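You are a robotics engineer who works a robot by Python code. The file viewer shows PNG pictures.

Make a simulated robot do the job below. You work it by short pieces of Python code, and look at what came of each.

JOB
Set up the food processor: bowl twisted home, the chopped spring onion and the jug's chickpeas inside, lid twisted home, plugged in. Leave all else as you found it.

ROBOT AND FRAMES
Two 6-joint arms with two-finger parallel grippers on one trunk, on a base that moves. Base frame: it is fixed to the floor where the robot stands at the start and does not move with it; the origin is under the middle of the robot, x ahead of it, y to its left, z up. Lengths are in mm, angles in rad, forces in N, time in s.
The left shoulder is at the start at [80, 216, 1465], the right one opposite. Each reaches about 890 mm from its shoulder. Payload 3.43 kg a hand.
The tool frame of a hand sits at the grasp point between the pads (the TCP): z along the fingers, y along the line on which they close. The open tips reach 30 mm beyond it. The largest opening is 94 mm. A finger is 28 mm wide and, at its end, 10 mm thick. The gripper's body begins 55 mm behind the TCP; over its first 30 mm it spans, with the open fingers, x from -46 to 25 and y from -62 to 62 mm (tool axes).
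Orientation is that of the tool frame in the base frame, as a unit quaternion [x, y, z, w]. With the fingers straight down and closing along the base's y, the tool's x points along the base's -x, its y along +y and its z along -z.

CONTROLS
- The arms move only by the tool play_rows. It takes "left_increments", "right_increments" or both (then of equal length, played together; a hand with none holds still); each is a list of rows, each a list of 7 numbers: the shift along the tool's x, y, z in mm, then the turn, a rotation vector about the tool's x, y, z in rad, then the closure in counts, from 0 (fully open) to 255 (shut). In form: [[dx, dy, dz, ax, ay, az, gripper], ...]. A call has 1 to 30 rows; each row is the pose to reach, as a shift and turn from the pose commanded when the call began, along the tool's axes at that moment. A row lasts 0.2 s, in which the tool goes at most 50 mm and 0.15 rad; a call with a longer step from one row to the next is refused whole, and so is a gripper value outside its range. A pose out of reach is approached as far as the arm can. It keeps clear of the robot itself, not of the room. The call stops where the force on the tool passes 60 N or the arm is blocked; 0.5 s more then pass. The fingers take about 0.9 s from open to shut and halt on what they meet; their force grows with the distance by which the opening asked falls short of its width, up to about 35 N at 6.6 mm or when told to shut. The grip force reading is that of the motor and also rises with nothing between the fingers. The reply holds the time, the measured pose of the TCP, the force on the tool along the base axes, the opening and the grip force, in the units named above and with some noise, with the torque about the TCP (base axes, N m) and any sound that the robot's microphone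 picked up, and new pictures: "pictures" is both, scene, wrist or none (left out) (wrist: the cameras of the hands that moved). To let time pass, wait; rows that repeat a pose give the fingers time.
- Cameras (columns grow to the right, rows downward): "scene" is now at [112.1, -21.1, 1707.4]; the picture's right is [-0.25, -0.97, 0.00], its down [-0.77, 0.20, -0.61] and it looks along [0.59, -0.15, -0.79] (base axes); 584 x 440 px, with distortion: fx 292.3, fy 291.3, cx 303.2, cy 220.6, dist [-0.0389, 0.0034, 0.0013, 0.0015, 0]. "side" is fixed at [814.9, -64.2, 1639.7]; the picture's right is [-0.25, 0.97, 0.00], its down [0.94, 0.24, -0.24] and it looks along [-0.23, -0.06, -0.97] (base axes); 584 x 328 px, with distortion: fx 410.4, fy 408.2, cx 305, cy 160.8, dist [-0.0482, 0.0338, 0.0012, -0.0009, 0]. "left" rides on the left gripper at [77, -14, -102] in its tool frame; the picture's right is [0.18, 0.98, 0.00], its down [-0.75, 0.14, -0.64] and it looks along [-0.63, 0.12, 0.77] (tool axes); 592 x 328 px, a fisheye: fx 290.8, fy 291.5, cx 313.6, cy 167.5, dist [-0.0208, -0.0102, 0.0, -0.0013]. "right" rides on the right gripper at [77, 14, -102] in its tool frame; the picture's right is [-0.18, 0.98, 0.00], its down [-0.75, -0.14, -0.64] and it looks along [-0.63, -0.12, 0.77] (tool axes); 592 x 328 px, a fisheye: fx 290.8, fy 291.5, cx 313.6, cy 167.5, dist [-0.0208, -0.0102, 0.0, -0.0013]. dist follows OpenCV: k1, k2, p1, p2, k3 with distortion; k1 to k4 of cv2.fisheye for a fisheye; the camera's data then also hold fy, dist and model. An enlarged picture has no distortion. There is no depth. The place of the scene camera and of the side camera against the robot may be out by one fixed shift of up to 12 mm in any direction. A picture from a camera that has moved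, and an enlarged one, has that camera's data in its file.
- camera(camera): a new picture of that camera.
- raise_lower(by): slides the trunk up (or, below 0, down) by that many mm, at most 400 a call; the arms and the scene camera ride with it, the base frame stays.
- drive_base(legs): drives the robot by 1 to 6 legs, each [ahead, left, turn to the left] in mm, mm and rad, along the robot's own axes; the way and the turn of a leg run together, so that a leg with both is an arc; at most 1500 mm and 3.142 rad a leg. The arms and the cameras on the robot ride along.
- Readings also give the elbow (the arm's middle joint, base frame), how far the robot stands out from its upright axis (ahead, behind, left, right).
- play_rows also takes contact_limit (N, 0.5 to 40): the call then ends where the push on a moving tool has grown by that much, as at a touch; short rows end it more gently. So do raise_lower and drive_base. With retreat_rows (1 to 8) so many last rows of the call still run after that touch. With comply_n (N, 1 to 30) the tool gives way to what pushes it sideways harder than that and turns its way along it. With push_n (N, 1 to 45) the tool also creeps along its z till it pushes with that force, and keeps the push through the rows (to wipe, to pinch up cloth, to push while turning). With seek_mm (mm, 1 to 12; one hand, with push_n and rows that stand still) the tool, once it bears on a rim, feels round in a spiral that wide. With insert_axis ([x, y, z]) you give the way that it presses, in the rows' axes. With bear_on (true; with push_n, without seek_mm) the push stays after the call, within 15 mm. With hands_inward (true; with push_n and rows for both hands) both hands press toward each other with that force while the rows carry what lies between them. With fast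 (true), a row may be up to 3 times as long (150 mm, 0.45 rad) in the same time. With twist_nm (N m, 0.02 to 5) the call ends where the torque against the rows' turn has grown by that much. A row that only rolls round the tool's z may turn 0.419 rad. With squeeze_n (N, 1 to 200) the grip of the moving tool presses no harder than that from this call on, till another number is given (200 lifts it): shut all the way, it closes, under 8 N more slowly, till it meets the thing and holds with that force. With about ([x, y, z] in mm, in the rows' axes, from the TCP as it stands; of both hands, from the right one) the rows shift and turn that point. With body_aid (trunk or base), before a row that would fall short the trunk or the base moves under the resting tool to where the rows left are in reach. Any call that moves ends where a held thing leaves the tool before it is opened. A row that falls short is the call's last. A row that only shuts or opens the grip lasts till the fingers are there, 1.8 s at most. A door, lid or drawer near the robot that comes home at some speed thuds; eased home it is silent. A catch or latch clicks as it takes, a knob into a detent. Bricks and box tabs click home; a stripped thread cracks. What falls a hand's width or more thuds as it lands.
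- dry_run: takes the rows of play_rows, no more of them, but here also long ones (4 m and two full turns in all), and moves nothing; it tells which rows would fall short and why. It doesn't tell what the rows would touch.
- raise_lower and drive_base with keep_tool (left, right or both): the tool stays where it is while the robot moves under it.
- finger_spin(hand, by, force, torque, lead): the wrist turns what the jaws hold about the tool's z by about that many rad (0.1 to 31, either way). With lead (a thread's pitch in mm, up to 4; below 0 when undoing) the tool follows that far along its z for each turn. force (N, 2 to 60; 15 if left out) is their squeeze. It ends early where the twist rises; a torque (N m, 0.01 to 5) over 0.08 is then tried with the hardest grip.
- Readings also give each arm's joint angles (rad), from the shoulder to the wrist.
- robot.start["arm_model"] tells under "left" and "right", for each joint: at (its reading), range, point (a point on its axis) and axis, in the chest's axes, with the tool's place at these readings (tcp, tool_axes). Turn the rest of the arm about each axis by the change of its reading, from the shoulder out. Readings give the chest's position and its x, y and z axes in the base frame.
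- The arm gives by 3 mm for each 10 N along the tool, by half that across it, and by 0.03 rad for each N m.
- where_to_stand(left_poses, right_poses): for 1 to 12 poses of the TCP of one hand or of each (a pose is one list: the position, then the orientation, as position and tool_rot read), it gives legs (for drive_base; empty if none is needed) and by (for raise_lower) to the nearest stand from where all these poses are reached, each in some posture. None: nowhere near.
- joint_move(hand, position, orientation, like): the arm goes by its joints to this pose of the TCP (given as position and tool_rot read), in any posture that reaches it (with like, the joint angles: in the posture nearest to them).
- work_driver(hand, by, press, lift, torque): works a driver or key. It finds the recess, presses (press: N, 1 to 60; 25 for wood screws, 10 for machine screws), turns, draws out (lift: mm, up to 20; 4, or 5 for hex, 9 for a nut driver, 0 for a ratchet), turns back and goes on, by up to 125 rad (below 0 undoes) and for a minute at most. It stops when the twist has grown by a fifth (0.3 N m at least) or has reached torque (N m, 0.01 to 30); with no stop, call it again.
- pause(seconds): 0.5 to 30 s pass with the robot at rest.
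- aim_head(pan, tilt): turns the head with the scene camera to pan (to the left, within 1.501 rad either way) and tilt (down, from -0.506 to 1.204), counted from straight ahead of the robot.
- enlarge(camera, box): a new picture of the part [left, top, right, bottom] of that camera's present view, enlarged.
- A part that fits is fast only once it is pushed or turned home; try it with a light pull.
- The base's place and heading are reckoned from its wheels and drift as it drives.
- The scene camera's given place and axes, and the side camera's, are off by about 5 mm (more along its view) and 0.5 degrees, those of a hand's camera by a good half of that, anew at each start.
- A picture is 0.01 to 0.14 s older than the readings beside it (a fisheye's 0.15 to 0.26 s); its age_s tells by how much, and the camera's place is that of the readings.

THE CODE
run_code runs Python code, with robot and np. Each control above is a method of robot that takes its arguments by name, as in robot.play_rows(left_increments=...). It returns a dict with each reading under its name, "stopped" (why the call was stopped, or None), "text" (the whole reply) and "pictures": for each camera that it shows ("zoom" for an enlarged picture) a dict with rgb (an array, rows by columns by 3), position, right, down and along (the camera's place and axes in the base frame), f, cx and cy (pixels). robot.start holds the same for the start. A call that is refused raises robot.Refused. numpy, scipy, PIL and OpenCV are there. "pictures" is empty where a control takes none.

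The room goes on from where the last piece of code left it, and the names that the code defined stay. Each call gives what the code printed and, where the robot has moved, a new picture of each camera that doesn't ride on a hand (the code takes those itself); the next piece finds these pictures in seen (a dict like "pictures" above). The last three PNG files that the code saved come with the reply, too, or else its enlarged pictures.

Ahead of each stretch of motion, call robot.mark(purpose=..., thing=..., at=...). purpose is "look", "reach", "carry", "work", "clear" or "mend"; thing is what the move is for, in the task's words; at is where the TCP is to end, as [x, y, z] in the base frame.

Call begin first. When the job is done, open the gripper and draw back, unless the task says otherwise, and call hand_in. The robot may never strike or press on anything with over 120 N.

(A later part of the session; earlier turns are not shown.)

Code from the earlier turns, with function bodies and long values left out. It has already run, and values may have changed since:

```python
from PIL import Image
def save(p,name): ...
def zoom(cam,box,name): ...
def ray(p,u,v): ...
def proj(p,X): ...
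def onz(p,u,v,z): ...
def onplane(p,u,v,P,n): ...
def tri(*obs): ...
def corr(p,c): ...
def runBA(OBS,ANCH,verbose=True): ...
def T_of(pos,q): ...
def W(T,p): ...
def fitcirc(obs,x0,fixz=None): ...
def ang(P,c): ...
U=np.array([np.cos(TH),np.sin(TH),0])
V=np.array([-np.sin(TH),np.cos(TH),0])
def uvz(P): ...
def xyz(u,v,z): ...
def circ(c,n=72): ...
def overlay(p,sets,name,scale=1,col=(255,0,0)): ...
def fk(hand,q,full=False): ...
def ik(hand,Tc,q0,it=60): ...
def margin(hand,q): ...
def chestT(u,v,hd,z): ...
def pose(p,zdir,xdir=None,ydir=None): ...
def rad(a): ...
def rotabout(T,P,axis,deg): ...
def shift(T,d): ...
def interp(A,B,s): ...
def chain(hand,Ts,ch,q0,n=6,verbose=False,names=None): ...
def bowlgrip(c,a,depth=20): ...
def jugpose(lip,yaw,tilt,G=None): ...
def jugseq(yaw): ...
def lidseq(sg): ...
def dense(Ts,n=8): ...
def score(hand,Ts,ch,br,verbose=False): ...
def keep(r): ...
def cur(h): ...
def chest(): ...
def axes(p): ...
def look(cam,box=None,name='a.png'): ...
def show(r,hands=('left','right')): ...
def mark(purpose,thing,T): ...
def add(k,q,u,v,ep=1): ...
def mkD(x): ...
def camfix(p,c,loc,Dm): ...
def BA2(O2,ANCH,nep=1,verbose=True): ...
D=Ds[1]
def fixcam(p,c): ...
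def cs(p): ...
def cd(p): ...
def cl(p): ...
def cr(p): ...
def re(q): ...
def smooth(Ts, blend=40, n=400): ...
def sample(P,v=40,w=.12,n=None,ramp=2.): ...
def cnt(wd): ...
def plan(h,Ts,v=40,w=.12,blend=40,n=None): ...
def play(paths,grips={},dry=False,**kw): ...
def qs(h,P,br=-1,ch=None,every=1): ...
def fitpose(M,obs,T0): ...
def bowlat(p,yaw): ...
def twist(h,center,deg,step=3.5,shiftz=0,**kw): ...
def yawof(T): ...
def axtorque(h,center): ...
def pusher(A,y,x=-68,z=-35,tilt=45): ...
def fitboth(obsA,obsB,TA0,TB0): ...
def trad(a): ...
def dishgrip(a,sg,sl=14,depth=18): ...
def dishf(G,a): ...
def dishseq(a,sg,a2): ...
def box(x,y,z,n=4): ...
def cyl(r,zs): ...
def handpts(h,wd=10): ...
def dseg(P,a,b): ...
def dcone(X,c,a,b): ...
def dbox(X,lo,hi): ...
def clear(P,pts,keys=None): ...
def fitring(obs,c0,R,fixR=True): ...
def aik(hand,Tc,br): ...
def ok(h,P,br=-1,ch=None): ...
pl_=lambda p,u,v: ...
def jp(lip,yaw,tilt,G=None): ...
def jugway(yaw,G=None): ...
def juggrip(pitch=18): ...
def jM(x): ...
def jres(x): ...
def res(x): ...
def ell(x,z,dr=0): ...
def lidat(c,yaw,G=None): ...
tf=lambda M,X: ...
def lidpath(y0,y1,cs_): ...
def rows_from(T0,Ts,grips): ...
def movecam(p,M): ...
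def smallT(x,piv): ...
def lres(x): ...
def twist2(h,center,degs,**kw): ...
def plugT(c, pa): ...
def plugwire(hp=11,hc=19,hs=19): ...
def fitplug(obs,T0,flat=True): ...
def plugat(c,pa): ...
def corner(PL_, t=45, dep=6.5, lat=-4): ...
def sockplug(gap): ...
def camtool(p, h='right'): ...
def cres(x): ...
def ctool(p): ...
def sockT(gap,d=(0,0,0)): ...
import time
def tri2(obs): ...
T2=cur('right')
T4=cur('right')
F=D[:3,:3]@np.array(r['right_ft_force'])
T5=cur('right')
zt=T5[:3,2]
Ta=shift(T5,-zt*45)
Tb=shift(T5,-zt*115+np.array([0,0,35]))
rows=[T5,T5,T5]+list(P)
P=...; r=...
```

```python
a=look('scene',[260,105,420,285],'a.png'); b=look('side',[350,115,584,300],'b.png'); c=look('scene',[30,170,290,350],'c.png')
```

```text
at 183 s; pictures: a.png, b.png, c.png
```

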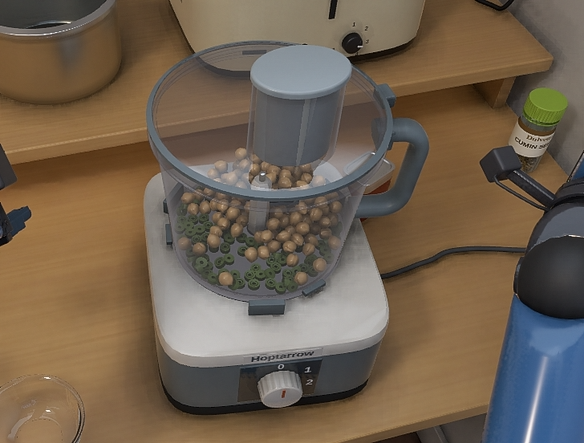

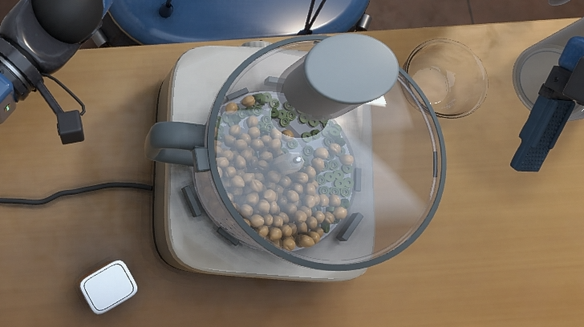

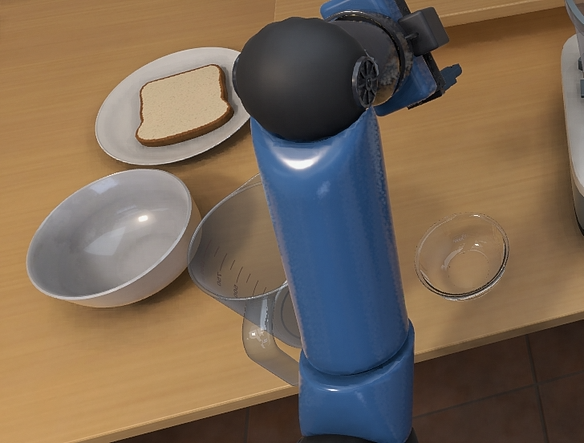

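```python
s0=robot.start['pictures']['side']['rgb']; s1=look('side',None,None)['rgb']
Image.fromarray(np.vstack([s0,s1]).astype(np.uint8)).resize((876,984),Image.LANCZOS).save('a.png')
c0=robot.start['pictures']['scene']['rgb']; c1=look('scene',None,None)['rgb']
Image.fromarray(np.hstack([c0,c1]).astype(np.uint8)).save('b.png')
c=look('scene',[130,270,430,440],'c.png')
```

```text
at 183 s; pictures: a.png, b.png, c.png
```

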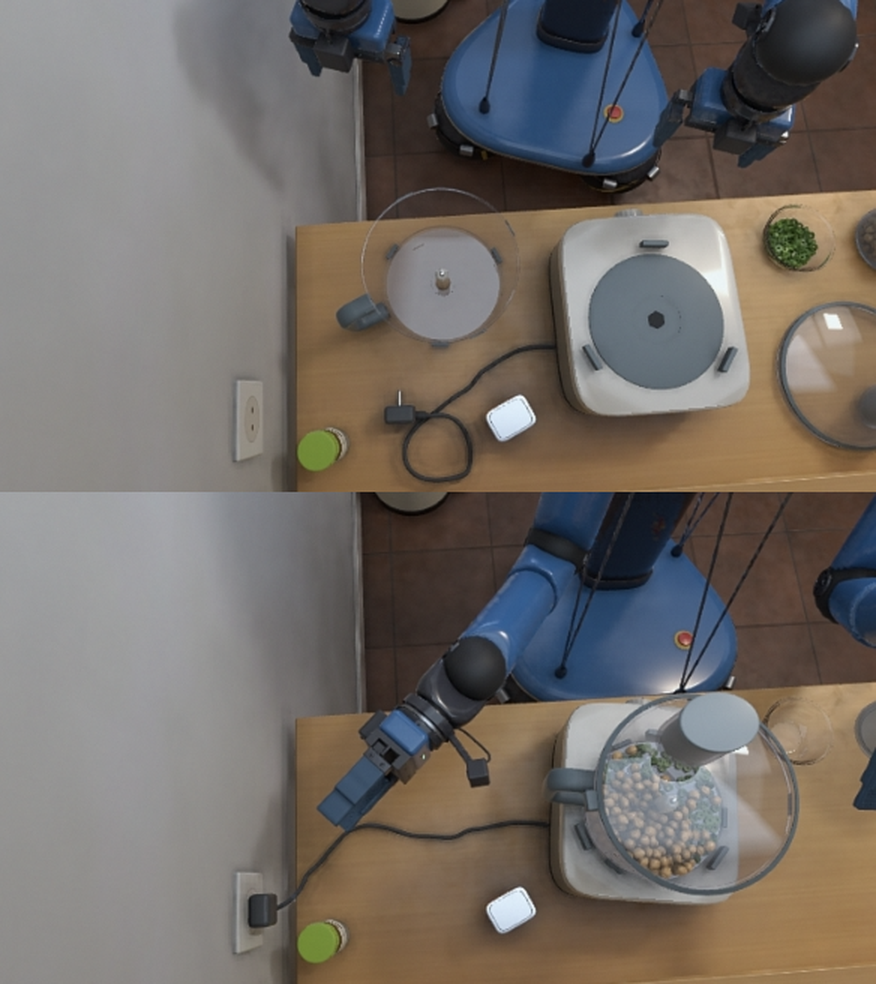

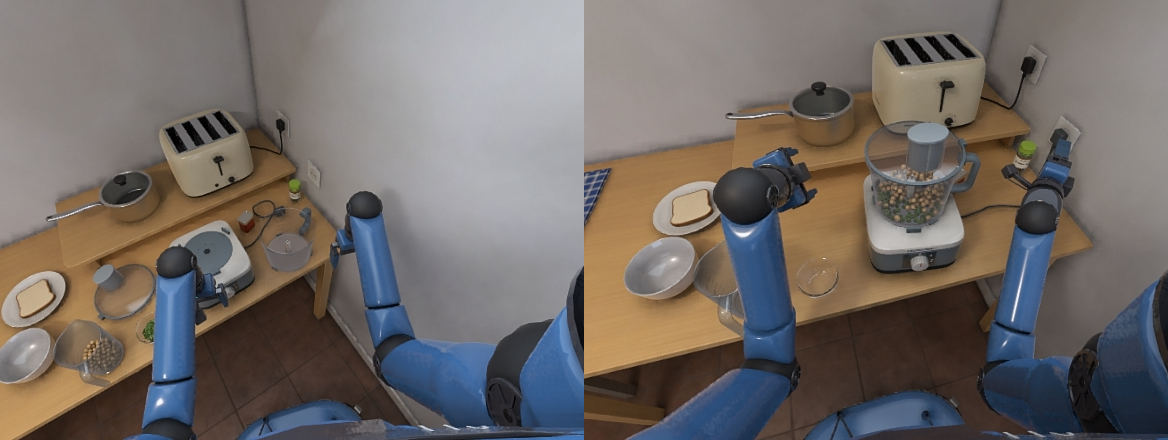

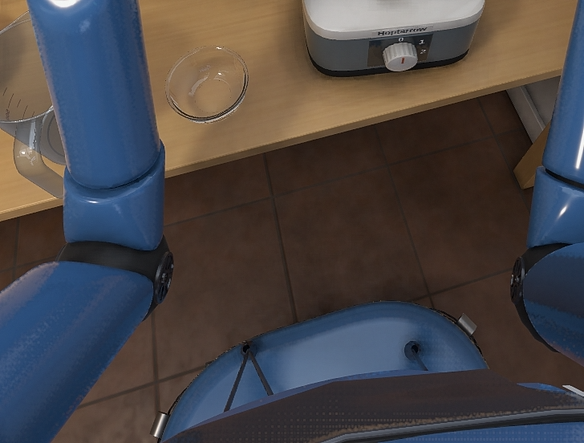

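Request:
hand_in()

```text
Handed in.
```

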